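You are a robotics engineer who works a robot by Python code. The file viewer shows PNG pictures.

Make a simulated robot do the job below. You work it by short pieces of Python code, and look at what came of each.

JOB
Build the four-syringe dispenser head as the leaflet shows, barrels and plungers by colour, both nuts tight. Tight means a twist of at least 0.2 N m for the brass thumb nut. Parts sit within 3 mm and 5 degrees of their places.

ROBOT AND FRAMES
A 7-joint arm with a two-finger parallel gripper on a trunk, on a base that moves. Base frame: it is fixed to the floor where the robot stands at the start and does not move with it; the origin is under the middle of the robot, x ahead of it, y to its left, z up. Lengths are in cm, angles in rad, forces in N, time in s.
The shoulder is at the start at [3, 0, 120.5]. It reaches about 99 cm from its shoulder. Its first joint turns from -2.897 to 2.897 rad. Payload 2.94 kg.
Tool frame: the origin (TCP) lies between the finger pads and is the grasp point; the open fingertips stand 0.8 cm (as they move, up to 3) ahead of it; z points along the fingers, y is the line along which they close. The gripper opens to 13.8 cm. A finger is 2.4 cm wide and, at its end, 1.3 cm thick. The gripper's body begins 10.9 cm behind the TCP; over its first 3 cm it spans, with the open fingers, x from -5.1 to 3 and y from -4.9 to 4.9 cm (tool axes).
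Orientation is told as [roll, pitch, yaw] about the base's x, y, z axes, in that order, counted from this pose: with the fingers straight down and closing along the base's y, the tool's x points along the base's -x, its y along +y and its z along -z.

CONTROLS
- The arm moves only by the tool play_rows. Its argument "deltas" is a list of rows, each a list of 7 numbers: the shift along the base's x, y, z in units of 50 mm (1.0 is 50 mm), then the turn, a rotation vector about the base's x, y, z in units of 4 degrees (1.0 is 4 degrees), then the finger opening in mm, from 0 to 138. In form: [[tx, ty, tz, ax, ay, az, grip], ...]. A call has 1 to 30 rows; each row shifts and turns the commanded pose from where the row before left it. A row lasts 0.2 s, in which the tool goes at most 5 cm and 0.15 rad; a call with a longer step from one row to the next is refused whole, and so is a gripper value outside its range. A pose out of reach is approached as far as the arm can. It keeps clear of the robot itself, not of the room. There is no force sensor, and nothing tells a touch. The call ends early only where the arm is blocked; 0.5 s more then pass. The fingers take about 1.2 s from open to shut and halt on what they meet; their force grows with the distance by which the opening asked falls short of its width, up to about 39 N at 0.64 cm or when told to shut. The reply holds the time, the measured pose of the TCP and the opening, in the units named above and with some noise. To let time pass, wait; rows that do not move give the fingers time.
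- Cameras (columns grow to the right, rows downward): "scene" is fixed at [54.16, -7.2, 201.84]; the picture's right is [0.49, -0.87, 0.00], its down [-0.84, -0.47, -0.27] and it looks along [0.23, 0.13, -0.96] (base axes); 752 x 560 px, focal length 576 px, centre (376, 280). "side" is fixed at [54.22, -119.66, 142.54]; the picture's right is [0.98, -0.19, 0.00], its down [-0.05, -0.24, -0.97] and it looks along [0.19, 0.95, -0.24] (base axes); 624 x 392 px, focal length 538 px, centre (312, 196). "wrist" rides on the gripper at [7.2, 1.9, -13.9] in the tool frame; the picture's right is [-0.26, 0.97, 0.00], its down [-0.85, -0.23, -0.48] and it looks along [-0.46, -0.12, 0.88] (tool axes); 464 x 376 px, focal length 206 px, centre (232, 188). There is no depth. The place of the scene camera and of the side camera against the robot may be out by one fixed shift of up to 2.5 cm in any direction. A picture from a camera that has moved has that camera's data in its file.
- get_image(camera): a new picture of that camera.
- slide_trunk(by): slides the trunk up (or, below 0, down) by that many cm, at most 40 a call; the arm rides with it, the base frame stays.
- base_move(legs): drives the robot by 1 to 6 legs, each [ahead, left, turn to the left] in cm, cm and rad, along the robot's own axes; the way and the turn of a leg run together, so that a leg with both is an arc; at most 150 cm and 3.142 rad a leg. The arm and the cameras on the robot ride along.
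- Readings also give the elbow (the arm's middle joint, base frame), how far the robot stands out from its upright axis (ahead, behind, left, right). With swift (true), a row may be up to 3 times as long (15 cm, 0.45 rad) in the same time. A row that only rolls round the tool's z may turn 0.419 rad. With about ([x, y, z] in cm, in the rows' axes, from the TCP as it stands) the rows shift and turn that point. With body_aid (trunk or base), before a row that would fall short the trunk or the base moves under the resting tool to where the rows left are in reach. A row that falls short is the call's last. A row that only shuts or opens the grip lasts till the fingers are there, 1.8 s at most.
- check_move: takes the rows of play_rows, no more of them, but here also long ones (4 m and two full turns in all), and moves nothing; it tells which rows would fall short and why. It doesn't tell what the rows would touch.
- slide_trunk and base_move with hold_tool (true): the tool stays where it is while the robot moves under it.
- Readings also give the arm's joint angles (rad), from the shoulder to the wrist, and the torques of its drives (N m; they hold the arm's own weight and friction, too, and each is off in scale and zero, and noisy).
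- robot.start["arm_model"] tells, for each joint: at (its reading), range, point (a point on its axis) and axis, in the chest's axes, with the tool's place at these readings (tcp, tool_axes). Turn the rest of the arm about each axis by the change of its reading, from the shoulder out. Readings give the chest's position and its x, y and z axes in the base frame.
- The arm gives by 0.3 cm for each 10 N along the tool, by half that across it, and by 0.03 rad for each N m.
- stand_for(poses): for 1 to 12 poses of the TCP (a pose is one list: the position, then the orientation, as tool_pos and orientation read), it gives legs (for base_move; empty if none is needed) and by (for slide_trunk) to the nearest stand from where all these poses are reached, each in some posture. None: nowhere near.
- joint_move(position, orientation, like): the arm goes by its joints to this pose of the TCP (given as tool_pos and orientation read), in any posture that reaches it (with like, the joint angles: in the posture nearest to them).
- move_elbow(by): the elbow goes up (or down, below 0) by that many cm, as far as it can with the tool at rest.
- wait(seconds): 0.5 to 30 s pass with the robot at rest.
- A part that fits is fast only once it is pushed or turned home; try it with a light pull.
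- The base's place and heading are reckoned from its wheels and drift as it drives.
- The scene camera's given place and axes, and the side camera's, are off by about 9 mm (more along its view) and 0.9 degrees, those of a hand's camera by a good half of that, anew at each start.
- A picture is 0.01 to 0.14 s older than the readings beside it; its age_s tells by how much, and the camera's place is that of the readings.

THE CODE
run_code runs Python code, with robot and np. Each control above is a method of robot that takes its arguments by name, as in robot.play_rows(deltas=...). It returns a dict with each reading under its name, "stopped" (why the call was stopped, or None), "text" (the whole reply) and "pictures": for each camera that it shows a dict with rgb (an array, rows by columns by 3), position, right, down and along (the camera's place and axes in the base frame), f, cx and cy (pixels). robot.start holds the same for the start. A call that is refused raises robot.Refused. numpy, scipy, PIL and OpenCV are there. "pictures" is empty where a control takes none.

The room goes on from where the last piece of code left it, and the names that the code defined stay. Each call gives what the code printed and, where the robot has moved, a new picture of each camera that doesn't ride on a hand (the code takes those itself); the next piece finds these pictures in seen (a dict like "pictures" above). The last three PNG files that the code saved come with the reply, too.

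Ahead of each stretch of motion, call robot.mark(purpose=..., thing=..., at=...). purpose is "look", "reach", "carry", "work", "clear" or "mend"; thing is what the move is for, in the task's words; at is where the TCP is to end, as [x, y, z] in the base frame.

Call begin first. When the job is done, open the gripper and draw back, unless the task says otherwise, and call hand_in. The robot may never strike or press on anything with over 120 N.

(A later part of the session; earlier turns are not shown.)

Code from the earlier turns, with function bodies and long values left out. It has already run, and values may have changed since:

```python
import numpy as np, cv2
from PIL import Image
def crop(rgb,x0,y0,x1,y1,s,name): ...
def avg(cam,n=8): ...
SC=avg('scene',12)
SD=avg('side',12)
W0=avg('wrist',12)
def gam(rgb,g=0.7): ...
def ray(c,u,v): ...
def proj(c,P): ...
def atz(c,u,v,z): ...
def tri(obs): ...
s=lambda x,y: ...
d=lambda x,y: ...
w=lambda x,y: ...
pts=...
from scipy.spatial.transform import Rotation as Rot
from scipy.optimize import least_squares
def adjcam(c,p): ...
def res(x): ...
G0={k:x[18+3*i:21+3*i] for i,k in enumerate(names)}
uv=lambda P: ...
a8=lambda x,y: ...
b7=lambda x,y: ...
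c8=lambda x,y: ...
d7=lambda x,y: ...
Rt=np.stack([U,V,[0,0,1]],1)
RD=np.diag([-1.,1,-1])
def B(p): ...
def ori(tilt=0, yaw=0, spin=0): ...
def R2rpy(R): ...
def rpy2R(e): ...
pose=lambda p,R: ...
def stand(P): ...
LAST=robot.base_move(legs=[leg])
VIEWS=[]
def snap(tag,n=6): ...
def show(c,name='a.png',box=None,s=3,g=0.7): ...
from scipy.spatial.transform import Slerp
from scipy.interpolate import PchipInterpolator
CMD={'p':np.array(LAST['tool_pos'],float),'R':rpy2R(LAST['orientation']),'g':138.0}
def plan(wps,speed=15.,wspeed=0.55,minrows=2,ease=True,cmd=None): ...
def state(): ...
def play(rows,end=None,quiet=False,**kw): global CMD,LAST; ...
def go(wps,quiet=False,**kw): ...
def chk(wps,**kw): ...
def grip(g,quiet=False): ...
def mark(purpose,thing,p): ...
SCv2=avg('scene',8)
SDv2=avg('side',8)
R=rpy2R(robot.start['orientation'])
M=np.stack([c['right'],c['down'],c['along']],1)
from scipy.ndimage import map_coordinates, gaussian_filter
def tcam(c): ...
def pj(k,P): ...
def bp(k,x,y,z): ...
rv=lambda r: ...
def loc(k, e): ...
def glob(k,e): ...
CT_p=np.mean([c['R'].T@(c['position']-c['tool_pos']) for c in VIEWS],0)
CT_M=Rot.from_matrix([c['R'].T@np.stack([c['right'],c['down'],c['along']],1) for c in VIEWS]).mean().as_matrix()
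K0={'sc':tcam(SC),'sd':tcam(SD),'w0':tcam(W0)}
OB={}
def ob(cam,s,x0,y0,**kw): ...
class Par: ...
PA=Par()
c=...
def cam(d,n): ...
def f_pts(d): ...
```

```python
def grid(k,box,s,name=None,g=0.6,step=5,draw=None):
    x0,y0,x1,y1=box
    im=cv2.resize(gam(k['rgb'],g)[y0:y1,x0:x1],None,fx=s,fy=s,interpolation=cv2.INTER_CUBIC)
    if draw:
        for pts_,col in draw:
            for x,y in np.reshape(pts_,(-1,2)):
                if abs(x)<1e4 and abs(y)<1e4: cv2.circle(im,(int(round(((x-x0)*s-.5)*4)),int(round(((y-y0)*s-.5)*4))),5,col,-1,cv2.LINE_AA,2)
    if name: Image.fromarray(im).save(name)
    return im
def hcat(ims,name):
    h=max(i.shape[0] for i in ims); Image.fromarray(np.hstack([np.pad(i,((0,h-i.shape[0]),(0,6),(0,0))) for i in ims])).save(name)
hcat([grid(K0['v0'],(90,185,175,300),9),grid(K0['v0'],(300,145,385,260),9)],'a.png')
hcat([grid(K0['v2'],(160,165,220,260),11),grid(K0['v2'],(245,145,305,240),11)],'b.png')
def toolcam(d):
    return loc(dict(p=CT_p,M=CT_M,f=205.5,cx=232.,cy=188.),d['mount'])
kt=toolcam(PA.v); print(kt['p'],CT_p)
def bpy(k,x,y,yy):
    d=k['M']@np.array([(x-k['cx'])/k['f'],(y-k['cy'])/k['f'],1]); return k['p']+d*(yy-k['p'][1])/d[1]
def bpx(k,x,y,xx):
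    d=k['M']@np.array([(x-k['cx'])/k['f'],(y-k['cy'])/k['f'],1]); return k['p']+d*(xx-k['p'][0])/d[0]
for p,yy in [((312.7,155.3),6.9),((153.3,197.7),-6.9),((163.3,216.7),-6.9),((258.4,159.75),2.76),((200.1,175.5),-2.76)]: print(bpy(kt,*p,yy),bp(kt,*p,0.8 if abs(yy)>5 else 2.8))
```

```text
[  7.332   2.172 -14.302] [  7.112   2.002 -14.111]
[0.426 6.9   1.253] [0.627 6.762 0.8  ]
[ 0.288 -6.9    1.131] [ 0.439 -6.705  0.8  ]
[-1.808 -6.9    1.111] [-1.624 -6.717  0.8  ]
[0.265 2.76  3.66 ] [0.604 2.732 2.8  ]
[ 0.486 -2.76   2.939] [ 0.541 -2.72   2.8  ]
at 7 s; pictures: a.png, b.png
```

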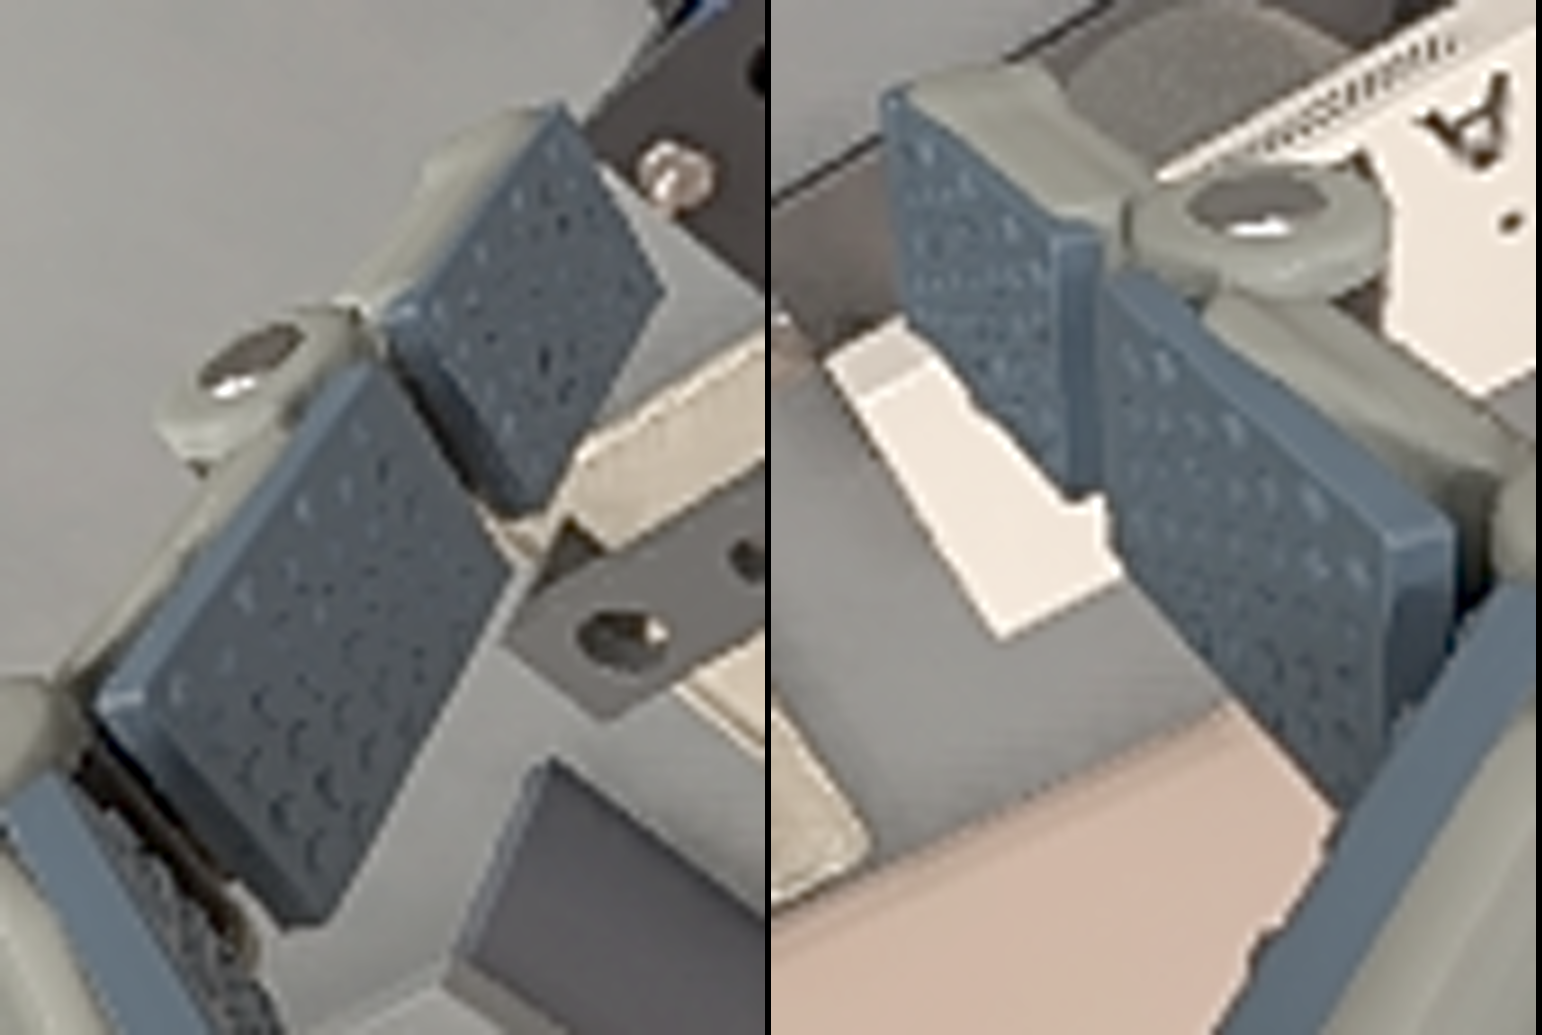

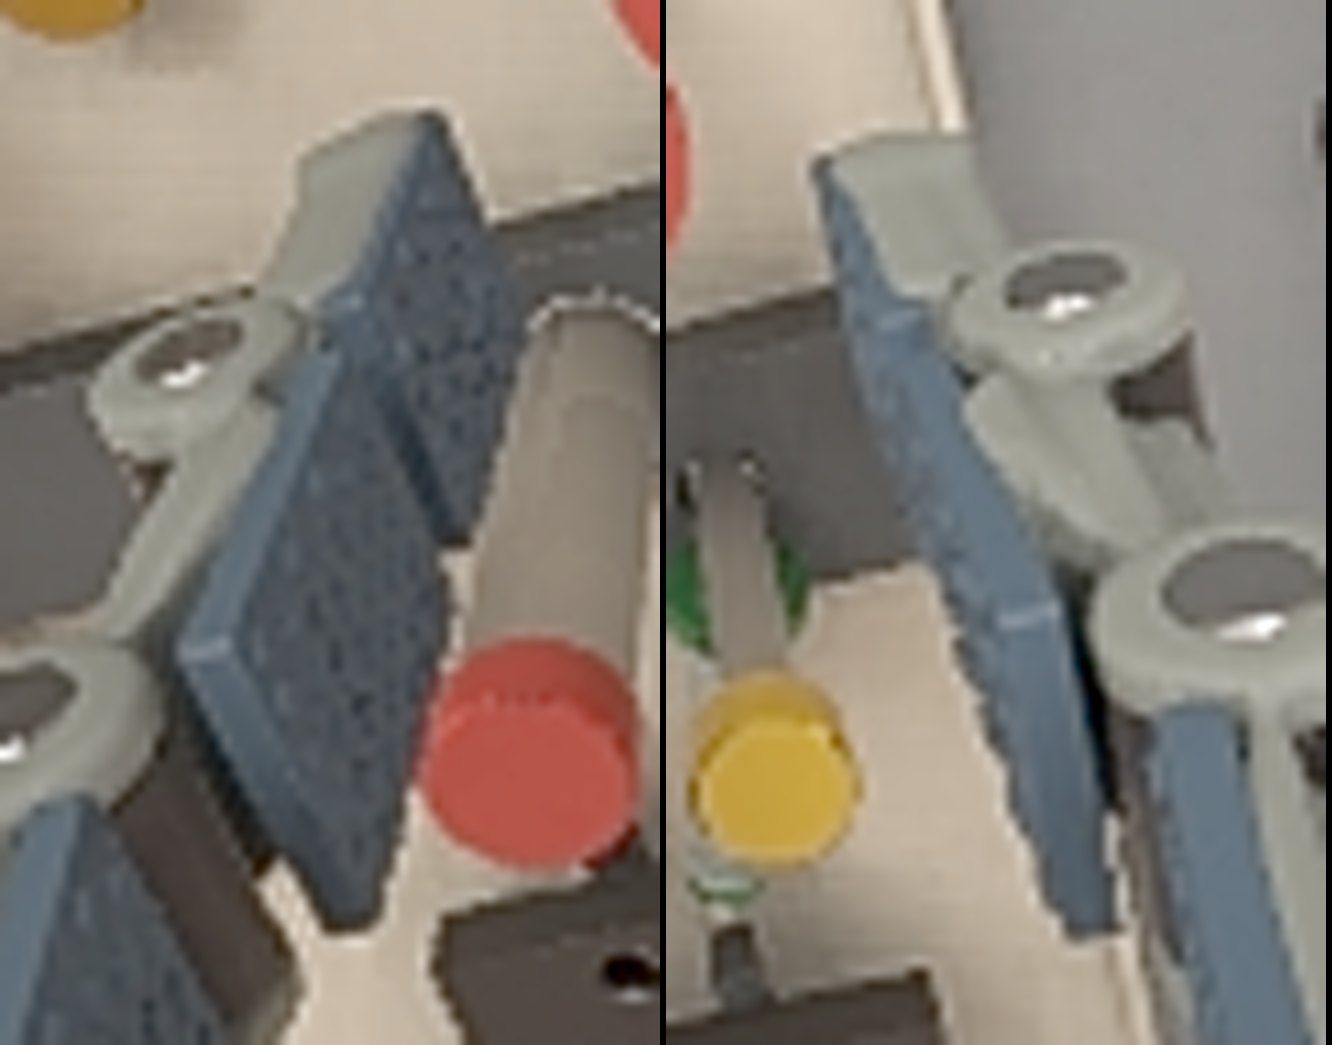

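```python
FP=[]  # (key,side,sx,level,x,y)
def fp_(key,side,x0,y0,s,off,L):
    for (sx,lv),(x,y) in L.items(): FP.append((key,side,sx,lv,x0+(x-off)/s,y0+y/s))
fp_('o',-1,90,185,9,0,{(1,0):(558,103),(-1,0):(667,290),(1,1):(407,313),(-1,1):(549,510),(1,2):(380,368),(-1,2):(513,570),(1,3):(135,697),(-1,3):(325,923)})
fp_('o',1,300,145,9,771,{(1,0):(879,95),(-1,0):(905,320),(1,1):(1055,238),(-1,1):(1068,495),(1,2):(1110,293),(-1,2):(1112,552),(1,3):(1385,543)})
fp_('m',-1,160,165,11,0,{(1,0):(442,113),(-1,0):(528,315),(1,1):(358,302),(-1,1):(470,545),(1,2):(340,355),(-1,2):(452,590),(1,3):(228,648),(-1,3):(378,925)})
fp_('m',1,245,145,11,666,{(1,0):(810,165),(1,1):(880,322),(1,3):(1003,620),(-1,3):(1065,938)})
PA.add('hw',1.15,.1);PA.add('lv',[2.8,3.1,6.5],2);PA.add('zt_o',.8,.05);PA.add('zt_m',2.8,1);PA.add('dw',0,.03)
PA.prior['mount']=(np.zeros(6),np.array([.6,.6,.8,.01,.01,.01]))
def f_fing(d):
    k=toolcam(d); r=[]
    for key,side,sx,lv,x,y in FP:
        w={'o':13.79,'m':5.52}[key]+d['dw'][0]
        r+=list((pj(k,[sx*d['hw'][0],side*w/2,d['zt_'+key][0]-np.r_[0,d['lv']][lv]])-[x,y])/0.5)
    return np.array(r)
PA.solve(lambda d:np.r_[f_pts(d),f_fing(d)])
print(np.sqrt(np.mean(f_pts(PA.v)**2))*0.4,(f_fing(PA.v)*.5).reshape(-1,2).round(1).tolist())
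for n in PA.v: print(n,PA.v[n],PA.sd[n])
kt=toolcam(PA.v);print(kt['p'])
def toolpose(n):
    k=glob(K0[n],PA.v['e_'+n]); R=k['M']@CT_M.T; return k['p']-R@CT_p,R
def padpts(n,w,zt):
    p,R=toolpose(n); L=[]
    for sy in(-1,1):
        for sx in(-1,1):
            for z in np.r_[0,PA.v['lv']]: L.append(p+R@[sx*1.2,sy*w/2,zt-z])
            L.append(p+R@[sx*1.2,sy*(w/2+1.3),zt])
    return np.array(L)
for n in('v0','v1','v2'): print(toolpose(n)[0],np.degrees(Rot.from_matrix(toolpose(n)[1]@RD.T).as_rotvec()))
ks=cam(PA.v,'sd');ks['rgb']=SDv2['rgb'];kc=cam(PA.v,'sc');kc['rgb']=SCv2['rgb']
pp=padpts('v2',5.52,PA.v['zt_m'][0])
hcat([grid(ks,(230,150,280,215),12,draw=[(pj(ks,pp),(255,0,0))]),grid(kc,(130,180,190,245),12,draw=[(pj(kc,pp),(255,0,0))])],'a.png')
```

```text
0.2989534235248716 [[-0.7, 0.0], [-2.0, -0.8], [0.3, -0.2], [-1.7, -0.0], [-1.0, 0.0], [-1.2, 0.2], [1.1, 0.2], [-0.0, -0.0], [1.5, -0.7], [1.1, -1.3], [0.0, 0.4], [0.2, 0.1], [-0.9, -0.9], [0.2, -0.4], [-0.7, 0.3], [-0.5, -0.4], [-0.6, 1.0], [1.3, -0.2], [0.5, -0.2], [1.4, -0.2], [1.0, 1.1], [2.7, -0.2], [1.5, -0.0], [0.4, -0.5], [-1.0, 0.5], [-3.0, 1.5], [-2.3, 1.0]]
mount [ 0.036 -0.509 -0.717  0.004 -0.006  0.008] [0.039 0.049 0.08  0.002 0.002 0.001]
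e_sc [ 1.347 -1.281 -1.532  0.005  0.006 -0.   ] [0.512 0.577 0.457 0.005 0.005 0.003]
e_sd [ 0.733 -1.958 -1.512  0.001 -0.007 -0.002] [0.676 0.774 0.8   0.005 0.004 0.004]
e_w0 [-0.223 -0.304  0.011 -0.    -0.    -0.001] [0.129 0.129 0.048 0.001 0.001 0.002]
e_v0 [ 0.009 -0.019  0.026 -0.001 -0.001 -0.   ] [0.037 0.038 0.038 0.001 0.001 0.001]
e_v1 [ 0.01   0.023 -0.053  0.001  0.001  0.   ] [0.034 0.034 0.036 0.001 0.001 0.001]
e_v2 [-0.017  0.     0.021 -0.     0.    -0.   ] [0.038 0.037 0.038 0.001 0.001 0.001]
rodL [ 69.634  15.789 104.48 ] [0.053 0.056 0.122]
rodR [ 70.261   9.036 104.457] [0.079 0.079 0.139]
studL [65.347 21.363 99.344] [0.074 0.065 0.179]
studR [67.163  2.988 99.301] [0.085 0.112 0.164]
redB [81.305 20.582 96.134] [0.095 0.06  0.163]
blueB [105.26    2.749  95.928] [0.197 0.135 0.203]
yelB [100.445  -4.887  96.046] [0.166 0.14  0.168]
yelP [87.836 21.583 98.701] [0.123 0.064 0.161]
redP [89.035 15.402 98.649] [0.12  0.072 0.151]
grnP [88.999  9.407 98.499] [0.126 0.088 0.157]
bluP [89.011  3.4   98.569] [0.117 0.102 0.144]
nut1 [80.934 10.476 89.614] [0.107 0.09  0.194]
holeR [66.205 13.873 97.446] [0.072 0.068 0.152]
holeB [66.797  7.261 97.48 ] [0.066 0.075 0.132]
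holeY [65.867 17.217 97.546] [0.07  0.063 0.157]
holeG [66.521 10.435 97.45 ] [0.064 0.068 0.131]
rack4 [ 80.893 -14.569  93.985] [0.125 0.152 0.175]
rack1 [80.974  2.913 94.007] [0.098 0.1   0.154]
plateR [ 95.09  -11.14   88.742] [0.159 0.158 0.191]
phL [99.658 19.381 90.917] [0.207 0.095 0.233]
phR [99.736 12.599 90.811] [0.195 0.106 0.223]
rack2 [80.978 -2.086 94.013] [0.103 0.118 0.161]
rack3 [80.983 -8.121 93.952] [0.11  0.137 0.163]
hw [1.094] [0.011]
lv [3.283 4.012 7.218] [0.058 0.059 0.059]
zt_o [0.799] [0.05]
zt_m [2.819] [0.059]
dw [0.028] [0.028]
[  7.864   2.244 -14.501]
[ 61.352  27.013 125.346] [ -0.104  -0.132 -19.736]
[ 67.109  22.875 111.998] [ 0.131  0.268 -0.197]
[ 81.289  20.687 103.812] [ 0.064  0.21  -0.289]
at 7 s; pictures: a.png
```

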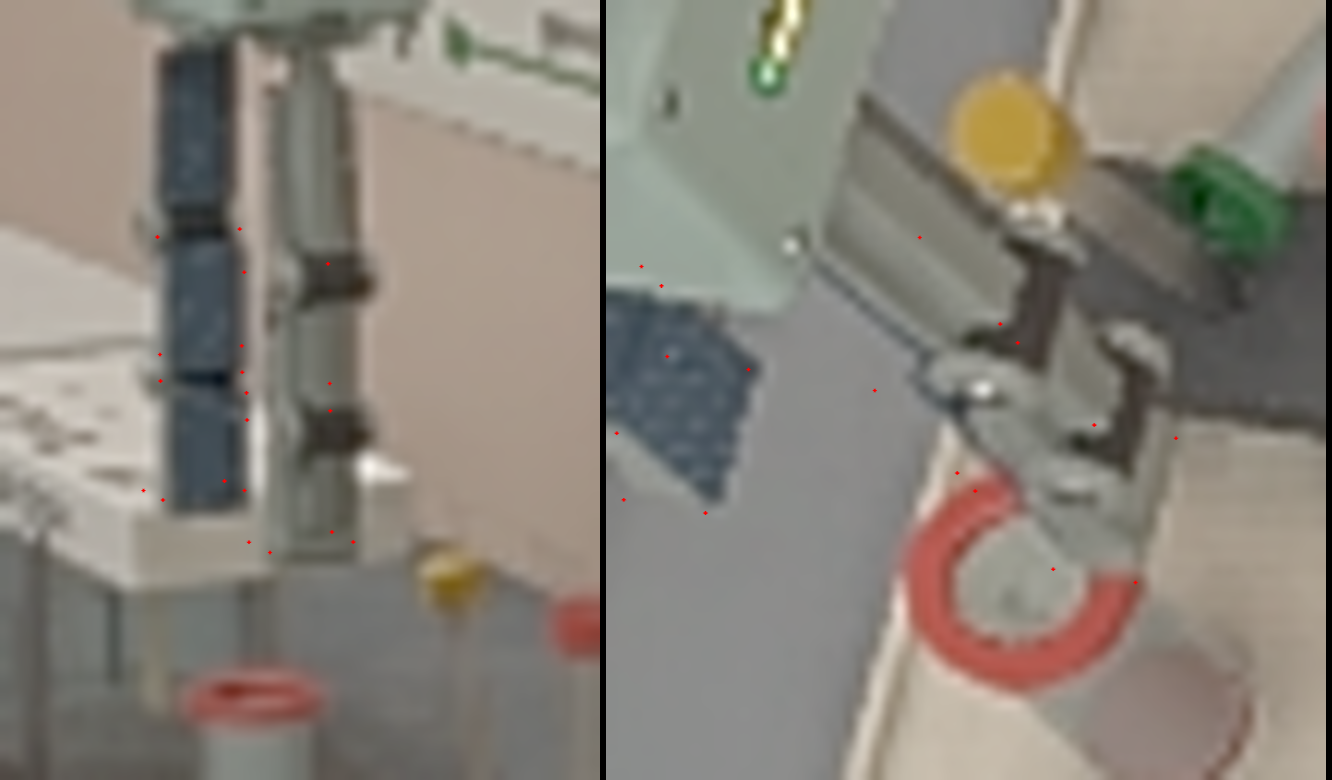

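```python
PA.add('ly',[0,0,0,0],.15);PA.add('toe',[0,0],.02);PA.add('hw2',1.15,.1);PA.add('th',1.25,.15)
def tp(d,n):
    k=glob(K0[n],d['e_'+n]); R=k['M']@CT_M.T; return k['p']-R@CT_p,R
EXT=[('v2','sd','m',1,1,0,(230+168/12,150+512/12)),('v2','sd','m',1,-1,0,(230+248/12,150+510/12)),('v2','sd','m',-1,1,1,(230+272/12,150+563/12)),('v2','sd','m',-1,-1,1,(230+358/12,150+556/12)),
('v2','sc','m',-1,1,1,(130+(1137-606)/12,180+570/12)),
('w0','sd','o',-1,1,1,(60+378/7,928/7)),('w0','sd','o',-1,-1,1,(60+452/7,926/7)),('w0','sd','o',1,-1,0,(60+502/7,884/7))]
def f_fing(d):
    k=toolcam(d); r=[]
    for key,side,sx,lv,x,y in FP:
        w={'o':13.79,'m':5.52}[key]; l=np.r_[0,d['lv']][lv]
        r+=list((pj(k,[sx*d['hw' if lv<2 else 'hw2'][0],side*(w/2+d['ly'][lv]+d['toe'][int(key=='m')]*l),d['zt_'+key][0]-l])-[x,y])/0.6)
    for n,cn,key,side,sx,out,xy in EXT:
        p,R=tp(d,n); w={'o':13.79,'m':5.52}[key]
        r+=list((pj(cam(d,cn),p+R@[sx*1.15,side*(w/2+out*d['th'][0]),d['zt_'+key][0]])-xy)/0.4)
    return np.array(r)
PA.solve(lambda d:np.r_[f_pts(d),f_fing(d)])
print(np.sqrt(np.mean(f_pts(PA.v)**2))*0.4,(f_fing(PA.v)*.6).reshape(-1,2).round(1).tolist())
for n in PA.v: print(n,PA.v[n],PA.sd[n])
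kt=toolcam(PA.v);print(kt['p'])
```

```text
0.308424412975409 [[0.6, 0.2], [-0.6, -0.3], [0.7, -0.4], [-1.1, 0.1], [-0.5, 0.0], [-0.6, 0.3], [0.8, 0.1], [-0.2, -0.1], [0.3, 0.1], [-0.0, -0.1], [-0.1, 0.3], [0.2, 0.4], [-1.3, -0.8], [-0.1, -0.1], [0.1, 0.0], [0.1, -0.3], [0.2, 1.4], [0.4, -0.2], [-0.2, -0.0], [0.5, -0.2], [0.2, 1.1], [0.3, -0.2], [-0.6, 0.0], [-0.1, -0.3], [0.2, -0.2], [-0.3, 0.3], [0.3, 0.0], [0.5, 0.1], [0.2, -0.8], [0.5, 0.1], [-0.3, -0.2], [0.1, 0.5], [0.4, 0.1], [-0.9, 0.2], [-0.8, -0.3]]
mount [ 0.065 -0.601 -0.994  0.002 -0.008  0.009] [0.035 0.051 0.093 0.002 0.002 0.001]
e_sc [ 1.04  -1.044 -1.202  0.003  0.005 -0.001] [0.509 0.56  0.417 0.005 0.005 0.003]
e_sd [-0.032 -1.989 -1.565  0.001 -0.011 -0.004] [0.53  0.674 0.534 0.004 0.002 0.003]
e_w0 [-0.184 -0.275 -0.003 -0.     0.    -0.001] [0.118 0.127 0.047 0.001 0.001 0.002]
e_v0 [ 0.004 -0.016  0.023 -0.001 -0.001 -0.   ] [0.037 0.037 0.038 0.001 0.001 0.001]
e_v1 [ 0.011  0.03  -0.055  0.001  0.001  0.   ] [0.034 0.034 0.036 0.001 0.001 0.001]
e_v2 [-0.013 -0.01   0.034 -0.001 -0.     0.   ] [0.037 0.036 0.038 0.001 0.001 0.001]
rodL [ 69.457  15.842 104.718] [0.058 0.052 0.102]
rodR [ 70.069   9.082 104.722] [0.076 0.074 0.122]
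studL [65.173 21.401 99.591] [0.069 0.063 0.143]
studR [66.963  3.053 99.598] [0.081 0.103 0.135]
redB [81.128 20.592 96.408] [0.079 0.058 0.131]
blueB [105.063   2.725  96.269] [0.159 0.124 0.172]
yelB [100.25   -4.903  96.37 ] [0.138 0.123 0.15 ]
yelP [87.648 21.589 98.982] [0.1   0.062 0.132]
redP [88.848 15.41  98.928] [0.098 0.067 0.126]
grnP [88.809  9.412 98.795] [0.106 0.082 0.133]
bluP [88.82   3.408 98.858] [0.099 0.092 0.127]
nut1 [80.762 10.476 89.883] [0.095 0.084 0.168]
holeR [66.032 13.907 97.697] [0.068 0.063 0.122]
holeB [66.617  7.297 97.728] [0.067 0.07  0.11 ]
holeY [65.696 17.25  97.798] [0.066 0.06  0.126]
holeG [66.347 10.473 97.693] [0.065 0.063 0.108]
rack4 [ 80.69  -14.572  94.28 ] [0.115 0.138 0.156]
rack1 [80.789  2.922 94.285] [0.086 0.091 0.131]
plateR [ 94.895 -11.166  89.065] [0.137 0.14  0.164]
phL [99.479 19.355 91.207] [0.178 0.091 0.204]
phR [99.554 12.577 91.106] [0.167 0.1   0.197]
rack2 [80.787 -2.079 94.3  ] [0.093 0.108 0.14 ]
rack3 [80.784 -8.116 94.251] [0.099 0.125 0.144]
hw [1.135] [0.017]
lv [3.235 3.98  7.235] [0.055 0.057 0.054]
zt_o [0.8] [0.05]
zt_m [2.904] [0.06]
dw [-0.] [0.03]
ly [0.014 0.112 0.095 0.126] [0.032 0.045 0.053 0.081]
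toe [0.012 0.018] [0.012 0.011]
hw2 [1.125] [0.015]
th [1.126] [0.082]
[  8.061   2.327 -14.701]
at 7 s; pictures: none, as the robot has not moved
```

```python
Rz=lambda a:np.array([[np.cos(a),-np.sin(a),0],[np.sin(a),np.cos(a),0],[0,0,1]])
def basis(ax):
    ax=np.asarray(ax,float)/np.linalg.norm(ax); e=np.array([1.,0,0]) if abs(ax[0])<.8 else np.array([0,0,1.])
    a=e-ax*(e@ax);a/=np.linalg.norm(a); return a,np.cross(ax,a),ax
def circ(c,r,k=None,half=None,n=28,ax=(0,0,1),span=80):
    a,b,ax=basis(ax); c=np.asarray(c,float)
    if half is None: t=np.linspace(0,2*np.pi,n,endpoint=False)
    else:
        dd=k['p']-c; t0=np.arctan2(dd@b,dd@a)+(0 if half=='near' else np.pi); t=t0+np.radians(np.linspace(-span,span,n//2))
    return c+r*(np.outer(np.cos(t),a)+np.outer(np.sin(t),b))
def line(a,b,n=16): return np.linspace(np.asarray(a,float),np.asarray(b,float),n)
def sil(a,b,r,k,side,n=10):
    a=np.asarray(a,float);b=np.asarray(b,float);ax=(b-a)/np.linalg.norm(b-a); dd=k['p']-a; dd=dd-ax*(dd@ax); D=np.linalg.norm(dd); e1=dd/D;e2=np.cross(ax,e1)
    cs=r/D; o=r*(cs*e1+side*np.sqrt(1-cs*cs)*e2); return line(a+o,b+o,n)
def prep(k):
    if 'sm' not in k: k['sm']=gaussian_filter(255*(k['img']/255.)**0.8,(0.4,0.4,0))
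    return k['sm']
def search(k,P,rng=2.,thr=3.,pol=None):
    xy=pj(k,P); t=np.gradient(xy,axis=0); t/=np.linalg.norm(t,axis=1)[:,None]+1e-9; nn=np.c_[-t[:,1],t[:,0]]
    ss=np.arange(-rng-1,rng+1.01,.125); im=prep(k); prof=0
    for o in(-.7,0,.7):
        q=xy[:,None]+nn[:,None]*ss[None,:,None]+t[:,None]*o-.5
        prof=prof+np.stack([map_coordinates(im[...,c],[q[...,1],q[...,0]],order=1,mode='nearest') for c in range(3)],-1)/3
    g=(prof[:,8:]-prof[:,:-8]); s2=ss[4:-4]
    m=np.linalg.norm(g,axis=-1)/1.73 if pol is None else np.maximum(g@np.asarray(pol,float),0)
    m=gaussian_filter(m,(0,1.5))
    ispk=np.zeros_like(m,bool); ispk[:,1:-1]=(m[:,1:-1]>=m[:,:-2])&(m[:,1:-1]>m[:,2:])
    sc_=m*np.exp(-.5*(s2/(rng*.8))**2)*ispk*(abs(s2)<=rng); j=sc_.argmax(1); i=np.arange(len(j)); j=np.clip(j,1,m.shape[1]-2)
    den=m[i,j-1]-2*m[i,j]+m[i,j+1]; off=s2[j]+.125*np.clip(.5*(m[i,j-1]-m[i,j+1])/np.where(abs(den)<1e-9,-1,den),-1,1)
    h,w=im.shape[:2]; ok=(sc_.max(1)>0)&(m[i,j]>thr)&(xy[:,0]>3)&(xy[:,0]<w-3)&(xy[:,1]>3)&(xy[:,1]<h-3)
    if k.get('mask') is not None:
        ok&=~k['mask'][np.clip(xy[:,1].astype(int),0,h-1),np.clip(xy[:,0].astype(int),0,w-1)]
    return xy+nn*off[:,None],nn,ok
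def ztip(w):  # fingertip z in tool frame for opening w (swinging link)
    L,y0=LINK; f=lambda w:np.sqrt(L*L-(w/2-y0)**2); return 0.8+f(w)-f(13.79)
LINK=(6.5,2.1); print([ (w,round(ztip(w),2)) for w in(13.79,10,5.52,3.5,2,0)])
def fmask(w,extra=None):
    k=toolcam(PA.v); m=np.zeros((376,464),np.uint8); zt=ztip(w)
    for sy in(-1,1):
        for (za,zb,ta,tb,ya,yb,hw) in[(zt+.05,zt-3,1.35,1.7,w/2,w/2,1.3),(zt-2.6,zt-8.6,2.3,2.8,w/2,w/2,1.5),(zt-7.5,-10.5,2.8,2.8,w/2,1.2,1.5)]:
            Pp=[[sx*hw,sy*(y+o),z] for sx in(-1,1) for z,t,y in((za,ta,ya),(zb,tb,yb)) for o in(-.05,t)]
            cv2.fillConvexPoly(m,cv2.convexHull(np.round(pj(k,Pp)).astype(np.int32)),1)
    cv2.fillPoly(m,[np.array([[0,376],[35,372],[60,334],[130,322],[140,312],[295,287],[368,284],[392,298],[445,376]])],1)
    return cv2.dilate(m,np.ones((3,3),np.uint8))>0
K0['w0']['mask']=fmask(13.79)
for c in VIEWS: K0[c['tag']]['mask']=fmask(c['grip'])
for k in K0.values(): prep(k)
class Edges:
    def __init__(s,feats,camf=None): s.f=feats; s.camf=camf or cam   # (cam name, fn(d,k)->P, sigma)
    def match(s,d,rng):
        ks={n:s.camf(d,n) for n in {f[0] for f in s.f}}; s.m=[search(ks[f[0]],f[1](d,ks[f[0]]),rng,pol=f[3] if len(f)>3 else None) for f in s.f]
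    def res(s,d):
        ks={n:s.camf(d,n) for n in {f[0] for f in s.f}}
        return np.concatenate([(((pj(ks[f[0]],f[1](d,ks[f[0]]))-q)*nn).sum(1)/f[2])[ok] for f,(q,nn,ok) in zip(s.f,s.m)])
    def draw(s,d,n,box,sc_,name=None,g=0.6):
        k=s.camf(d,n); dr=[]
        for f,(q,nn,ok) in zip(s.f,s.m):
            if f[0]==n: dr+=[(q[ok],(0,255,0)),(pj(k,f[1](d,k)),(255,0,255))]
        return grid(k,box,sc_,name,g,draw=dr)
    def fit(s,par,free,rngs=(2.5,1.5,1.2),extra=None,pr=True):
        for rng in rngs:
            s.match(par.v,rng); par.solve((lambda d:np.r_[s.res(d),extra(d)]) if extra else s.res,free,nfev=8)
        r=s.res(par.v)
        if pr:
            print('edges',len(r),'median |r|/sig',np.median(abs(r)).round(2))
            for n in free:
                if not n.startswith('e_'): print('  ',n,par.v[n],'+-',par.sd[n])
# body model: x forward(away), y left; origin mid between studs on top face
PA.add('body',[66.12,12.2,97.72,0.098]); PA.add('btilt',[0,0],.002)
PA.add('hy',[5.07,1.70,-1.74,-4.93],.3);PA.add('hr',[.85,1.42,.68,1.05],.3);PA.add('sy',9.15,.3);PA.add('wash',[.95,.25],.2)
PA.add('rod',[3.68,3.39,7.0,.3],.3);PA.add('top',[-2.1,4.9,10.8],.5);PA.add('bbase',[-4.15,5.7,11.5,-8.7],.5)
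def BP(d,P):
    b=d['body']; return np.asarray(P,float)@(rv(np.r_[d['btilt'],0])@Rz(b[3])).T+b[:3]
def body_feats(n,holes=range(4),wash=(1,-1),rods=(1,-1),edges=True,sig=.4):
    F=[]
    for i in holes: F.append((n,lambda d,k,i=i:circ(BP(d,[0,d['hy'][i],0]),d['hr'][i],n=24),sig))
    for sy in wash: F.append((n,lambda d,k,sy=sy:circ(BP(d,[0,sy*d['sy'][0],d['wash'][1]]),d['wash'][0],k,'far',n=24),sig))
    for sy in wash: F.append((n,lambda d,k,sy=sy:circ(BP(d,[0,sy*d['sy'][0],0]),d['wash'][0],k,'near',n=20,span=60),sig*1.5))
    for sy in rods:
        for sd_ in(1,-1): F.append((n,lambda d,k,sy=sy,sd_=sd_:sil(BP(d,[d['rod'][0],sy*d['rod'][1],2.5]),BP(d,[d['rod'][0],sy*d['rod'][1],6.5]),d['rod'][3],k,sd_,8),sig*1.3))
    if edges:
        def side_edge(d,k,a,b,nrm):
            A=BP(d,a);Bq=BP(d,b); return line(A,Bq,18)
        t=lambda d:d['top']
        F.append((n,lambda d,k:line(BP(d,[t(d)[1],-t(d)[2]+.4,0]),BP(d,[t(d)[1],t(d)[2]-.4,0]),24),sig))
        F.append((n,lambda d,k:line(BP(d,[t(d)[0],-t(d)[2]+.4,0]),BP(d,[t(d)[0],t(d)[2]-.4,0]),24),sig*1.5))
        for sy in(1,-1): F.append((n,lambda d,k,sy=sy:line(BP(d,[t(d)[0]+.4,sy*t(d)[2],0]),BP(d,[t(d)[1]-.4,sy*t(d)[2],0]),12),sig))
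    return F
E=Edges(sum([body_feats(n) for n in('sc','w0','v0','v1','v2')],[]))
E.fit(PA,['body','hy','hr','sy','wash','rod','top'])
E.draw(PA.v,'v1',(80,85,260,220),7,'a.png');E.draw(PA.v,'v2',(0,0,245,140),5,'b.png');E.draw(PA.v,'sc',(115,265,275,355),8,'c.png')
```

```text
[(13.79, np.float64(0.8)), (10, np.float64(2.23)), (5.52, np.float64(2.88)), (3.5, np.float64(2.9)), (2, np.float64(2.82)), (0, np.float64(2.56))]
edges 1050 median |r|/sig 0.58
   body [66.203 12.175 97.75   0.091] +- [0.004 0.007 0.008 0.001]
   hy [ 5.085  1.675 -1.712 -4.907] +- [0.013 0.011 0.011 0.012]
   hr [0.871 1.497 0.718 1.066] +- [0.007 0.006 0.006 0.007]
   sy [9.183] +- [0.011]
   wash [0.83  0.744] +- [0.012 0.038]
   rod [3.621 3.397 7.    0.395] +- [0.008 0.011 0.3   0.005]
   top [-2.571  4.83  10.777] +- [0.013 0.007 0.01 ]
at 7 s; pictures: a.png, b.png, c.png
```

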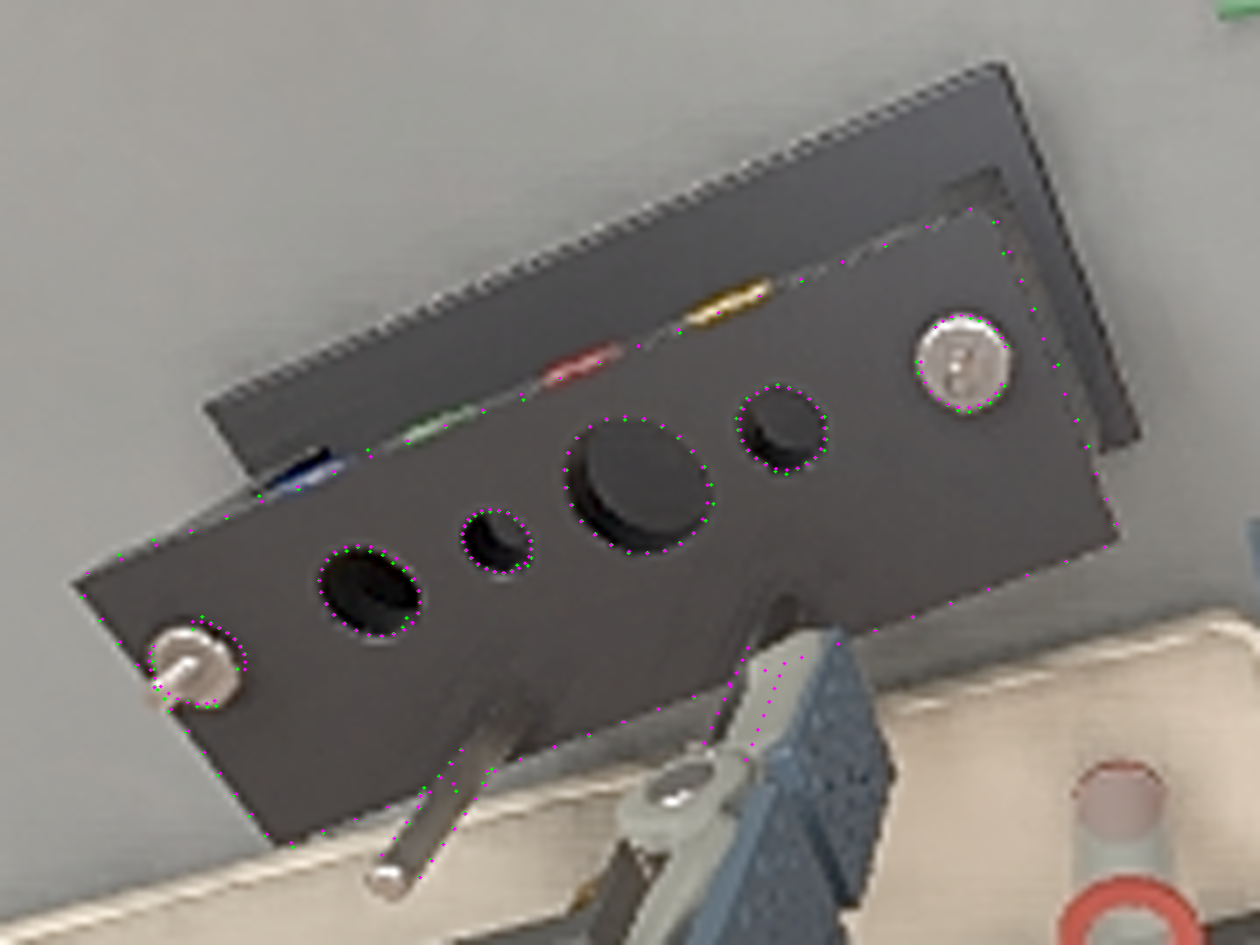

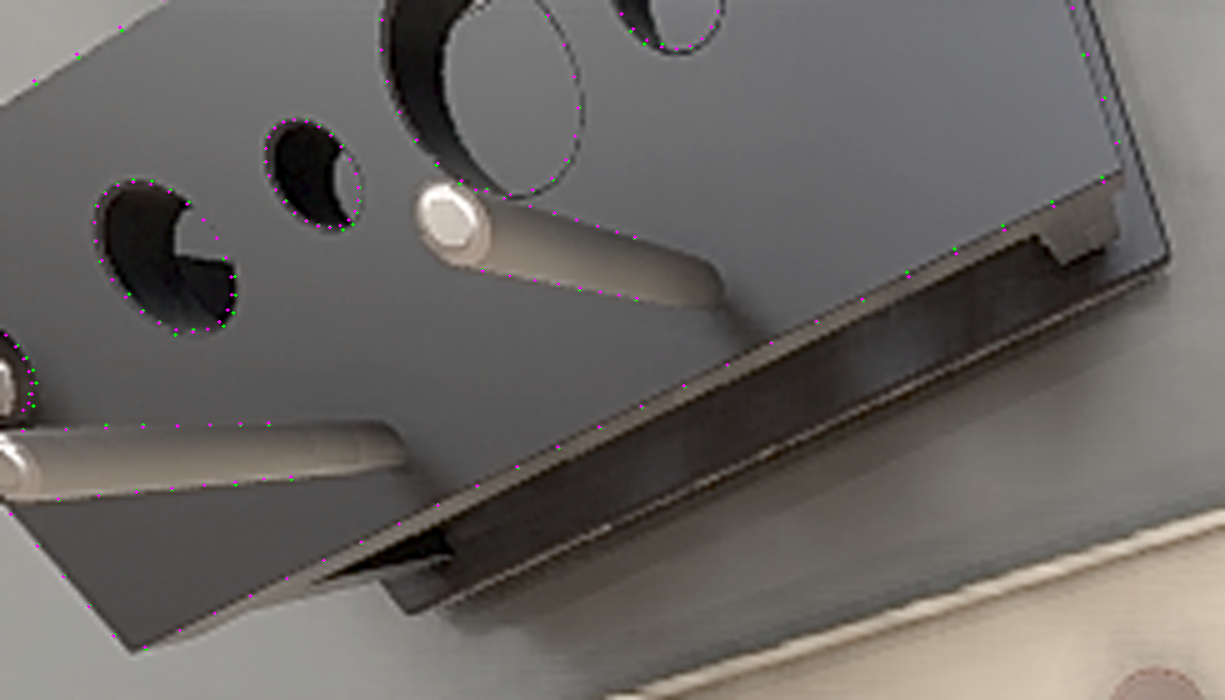

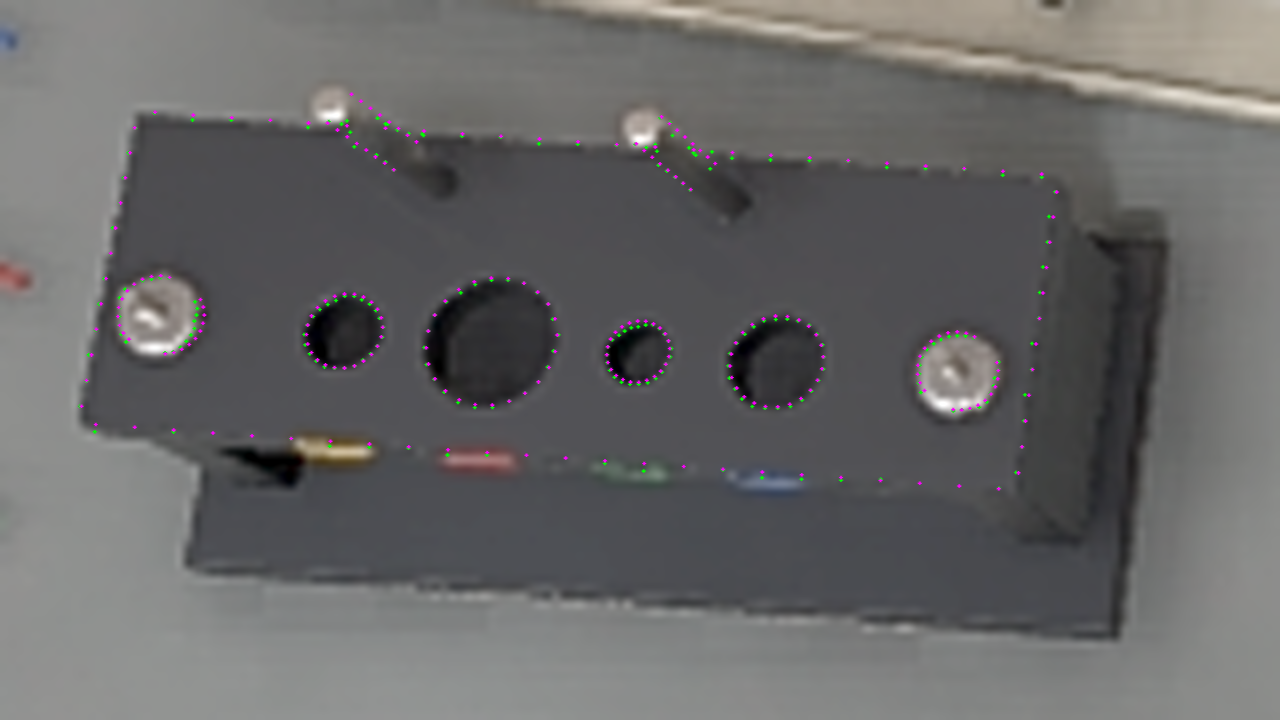

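```python
PA.v['wash']=np.array([.87,.4]);PA.prior['wash']=(np.array([.87,.4]),np.array([.05,.05]))
PA.add('bl',[.4,6.3],[.1,.6])  # flange thickness, top-of-flange to bottom of body
for nm,key,dims in[('R','redB',[1.8,1.17,1.38]),('Y','yelB',[1.15,.55,.75]),('B','blueB',[1.38,.75,.95])]:
    PA.add('bar'+nm,np.r_[PA.v[key],0,0],[1,1,1,.02,.02]); PA.add('dim'+nm,dims,.2)
def barrel_feats(n,nm,posef,sig=.4,inner=True,bottom=True,sides=(2.2,6.0),flange=True):
    F=[]; D=lambda d:d['dim'+nm]
    def at(d,h): c,ax=posef(d); return c-ax*h
    ax=lambda d:posef(d)[1]
    if flange:
        F.append((n,lambda d,k:circ(at(d,0),D(d)[0],k,'far',36,ax(d),85),sig))
        F.append((n,lambda d,k:circ(at(d,d['bl'][0]),D(d)[0],k,'near',36,ax(d),85),sig))
    if inner: F.append((n,lambda d,k:circ(at(d,0),D(d)[1],k,'near',24,ax(d),85),sig*1.5))
    if bottom: F.append((n,lambda d,k:circ(at(d,d['bl'][1]),D(d)[2],k,'near',24,ax(d),75),sig*1.3))
    if sides:
        for s_ in(1,-1): F.append((n,lambda d,k,s_=s_:sil(at(d,sides[0]),at(d,sides[1]),D(d)[2],k,s_,10),sig*1.5))
    return F
def wpose(key): return lambda d:(d[key][:3],np.r_[d[key][3:5],1]/np.linalg.norm(np.r_[d[key][3:5],1]))
FB=sum([barrel_feats(n,'R',wpose('barR'),inner=n!='sd',sides=(3.5,6.)) for n in('sc','sd','w0','v0','v1','v2')],[])
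FB+=sum([barrel_feats(n,'Y',wpose('barY'),inner=n=='sc') for n in('sc','sd','v0','v2')],[])
FB+=sum([barrel_feats(n,'B',wpose('barB'),inner=n=='sc',bottom=n!='sd',sides=None if n=='sd' else (2.2,6)) for n in('sc','sd','v0')],[])
E=Edges(FB); E.fit(PA,['bl','barR','dimR','barY','dimY','barB','dimB'])
def around(k,P,hw,hh=None):
    x,y=pj(k,P); hh=hh or hw; H,W=k['rgb'].shape[:2]; return (int(max(0,x-hw)),int(max(0,y-hh)),int(min(W,x+hw)),int(min(H,y+hh)))
hcat([E.draw(PA.v,n,around(cam(PA.v,n),PA.v['barR'][:3]-[0,0,3.5],19,28),10) for n in('v1','v2','sc','sd')],'a.png')
hcat([E.draw(PA.v,n,around(cam(PA.v,n),PA.v['barY'][:3]-[0,0,3.5],19,28),10) for n in('v0','v2','sc','sd')],'b.png')
```

```text
edges 854 median |r|/sig 0.43
   bl [0.386 7.106] +- [0.029 0.039]
   barR [81.176 20.585 96.542  0.003  0.001] +- [0.012 0.008 0.024 0.004 0.003]
   dimR [1.843 1.139 1.421] +- [0.008 0.016 0.012]
   barY [100.215  -4.917  96.449  -0.001  -0.006] +- [0.022 0.018 0.026 0.007 0.006]
   dimY [1.17  0.57  0.799] +- [0.016 0.039 0.019]
   barB [105.025   2.719  96.408  -0.001  -0.005] +- [0.024 0.018 0.028 0.008 0.006]
   dimB [1.393 0.714 1.024] +- [0.015 0.04  0.025]
at 7 s; pictures: a.png, b.png
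```

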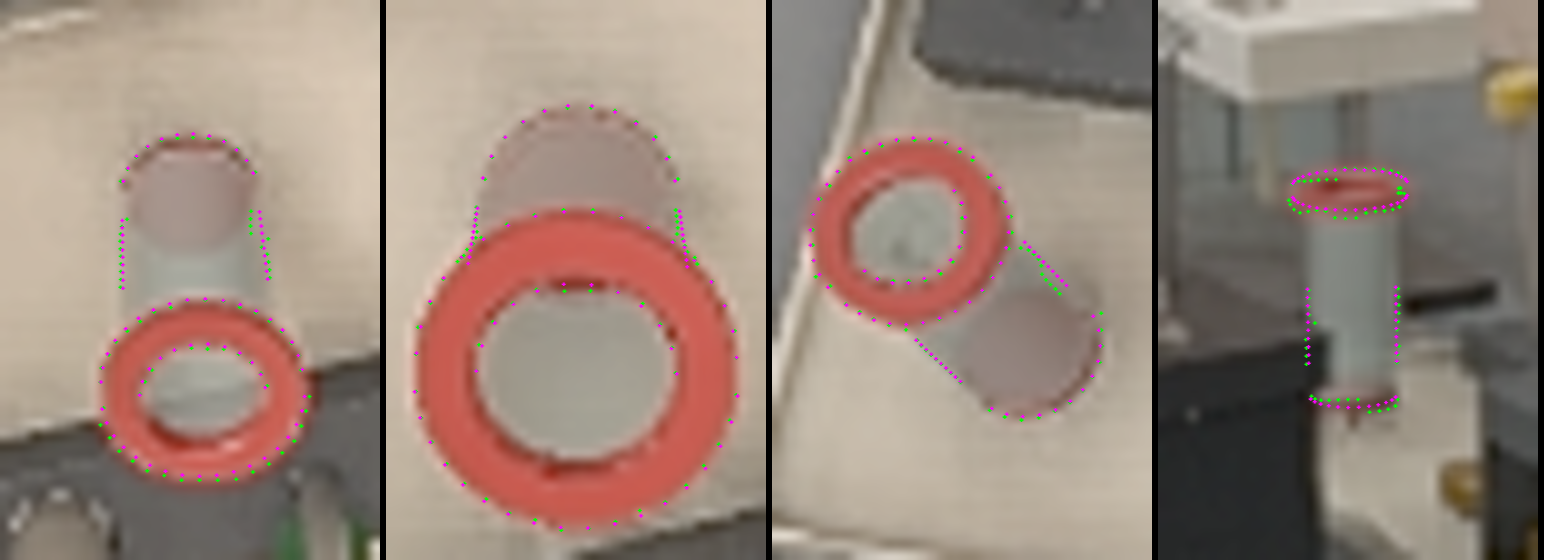

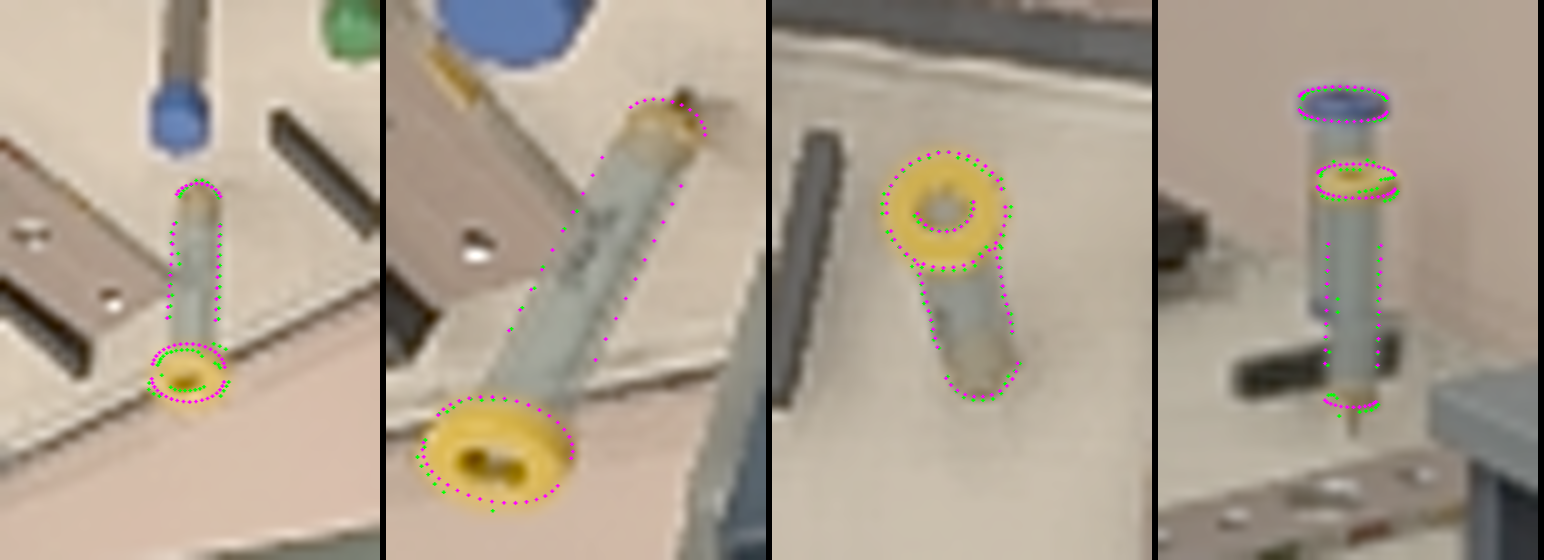

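```python
def view(tag,n=6):
    c=snap(tag,n); k=tcam(c); k['mask']=fmask(c['grip']); k['grip']=c['grip']; prep(k); K0[tag]=k; PA.add('e_'+tag,np.zeros(6),[.04]*3+[.001]*3)
    p,R=tp(PA.v,tag); print(tag,'tcp(cam)',p,'minus cmd',p-uv(CMD['p']),'rot',np.degrees(Rot.from_matrix(R@(Rt.T@CMD['R']).T).as_rotvec()))
    return k
def grips(gs,quiet=False):
    e=dict(CMD); e['g']=float(gs[-1]); return play([[0,0,0,0,0,0,float(g)] for g in gs],e,quiet)
go([([81.18,20.59,98.85],ori(0),46)],speed=8)
k=view('r0'); grid(k,(170,110,310,230),8,'a.png')
E=Edges(barrel_feats('r0','R',wpose('barR'),sides=(4,6.5)))
PA.add('tmp',PA.v['barR'],[1,1,1,.003,.003]); E=Edges(barrel_feats('r0','R',wpose('tmp'),sides=(4,6.5))); E.fit(PA,['tmp'])
E.draw(PA.v,'r0',(170,110,310,230),8,'a.png')
p,R=tp(PA.v,'r0'); print('flange top in tool',R.T@(PA.v['tmp'][:3]-p))
```

```text
t 8.9 tcp [81.115 20.562 98.79 ] cmd [81.18 20.59 98.85] rot err deg [0.172 0.    0.27 ] grip 4.56 stopped None
  q [-0.681, 0.838, -0.288, 1.344, 0.258, 0.993, -0.009] tau [0.04, -20.62, -1.8, -7.99, 0.0, -0.11, -0.2] chest [14.02, 17.99, 120.66] elbow [ 49.801  19.59  142.16 ]
r0 tcp(cam) [81.057 20.531 98.726] minus cmd [-0.123 -0.059 -0.124] rot [ 0.146 -0.1    0.277]
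edges 31 median |r|/sig 0.74
   tmp [81.192 20.602 96.533  0.003  0.   ] +- [0.052 0.025 0.1   0.003 0.003]
flange top in tool [-0.132  0.065  2.194]
at 9 s; pictures: scene, side, a.png
```

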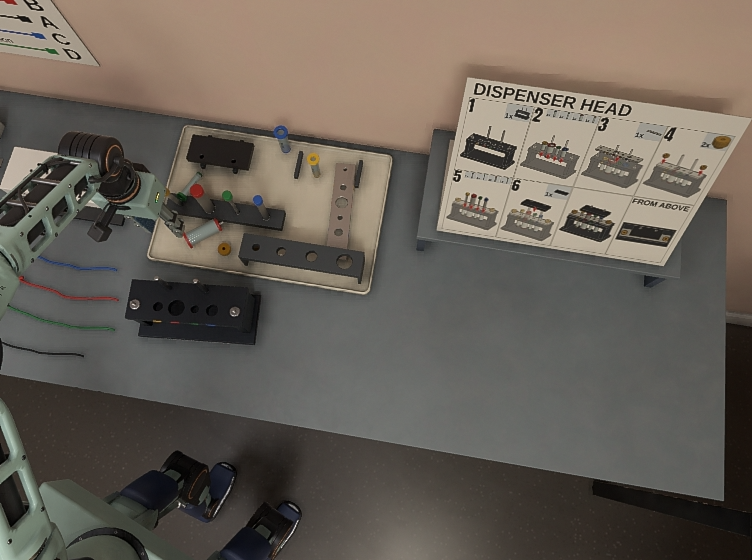

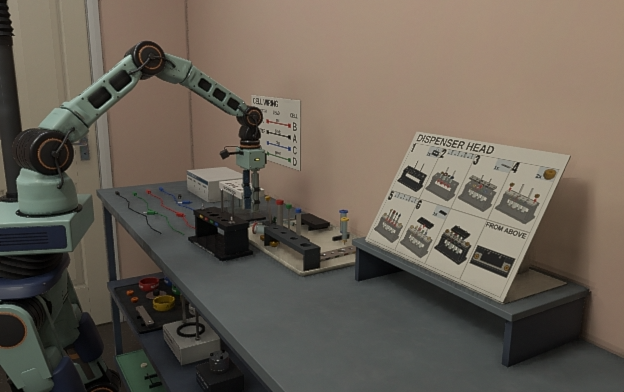

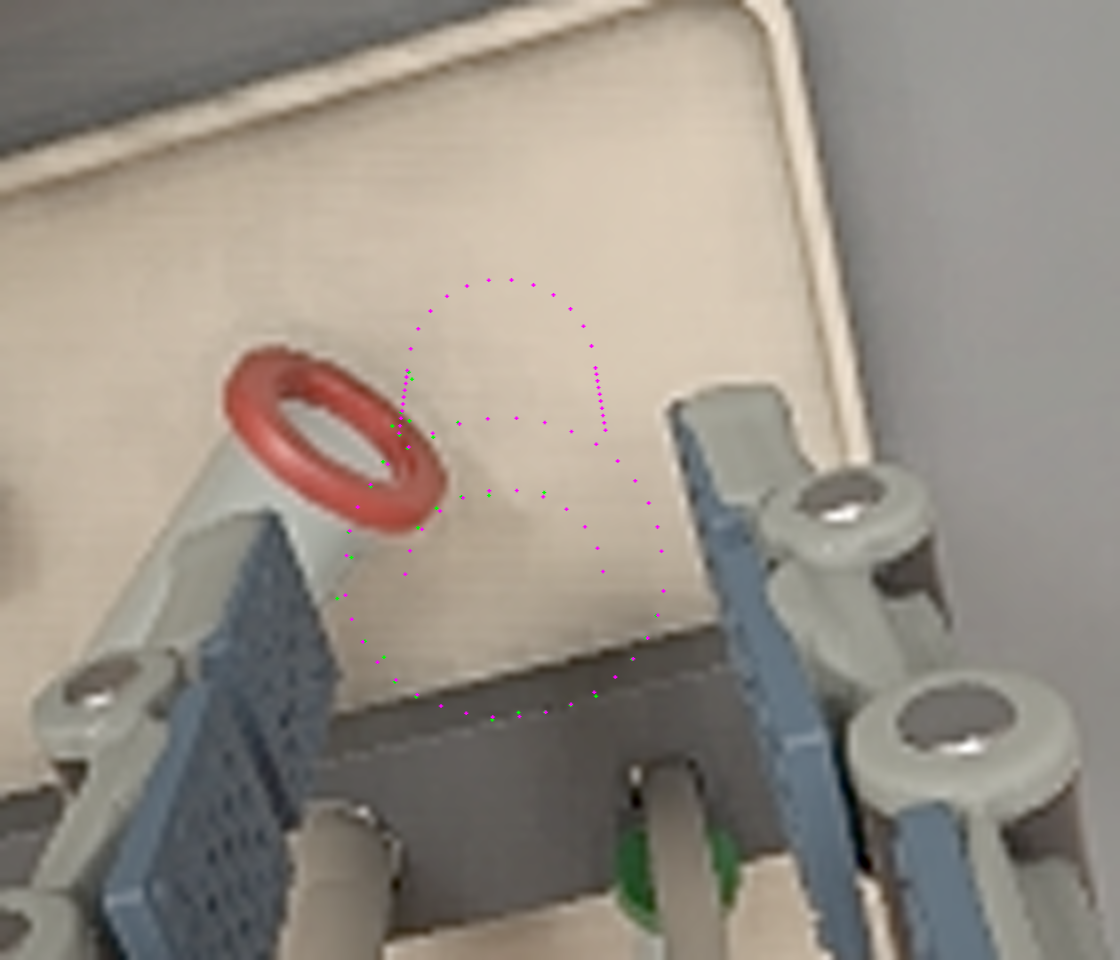

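```python
def fixed(tag,n=8):
    for nm,cn in(('sc','scene'),('sd','side')):
        k=tcam(avg(cn,n)); prep(k); K0[nm+'_'+tag]=k
def cam(d,n):
    k=K0[n]; b=n[:2]
    if b in('sc','sd'): return glob(k,d['e_'+b])
    return glob(loc(k,d['mount']),d['e_'+n])
fixed('r0')
hcat([grid(cam(PA.v,'sc_r0'),(150,165,260,270),7),grid(cam(PA.v,'sd_r0'),(225,185,305,255),9)],'a.png')
grid(cam(PA.v,'r0'),(100,90,340,290),6,'b.png')
k=cam(PA.v,'r0'); print(bp(k,170+335/8,110+440/8,90.25))
print(np.abs(K0['sc_r0']['img']-K0['sc']['img'])[120:185,180:380].max())
```

```text
[81.278 17.964 90.25 ]
33.708336
at 9 s; pictures: a.png, b.png
```

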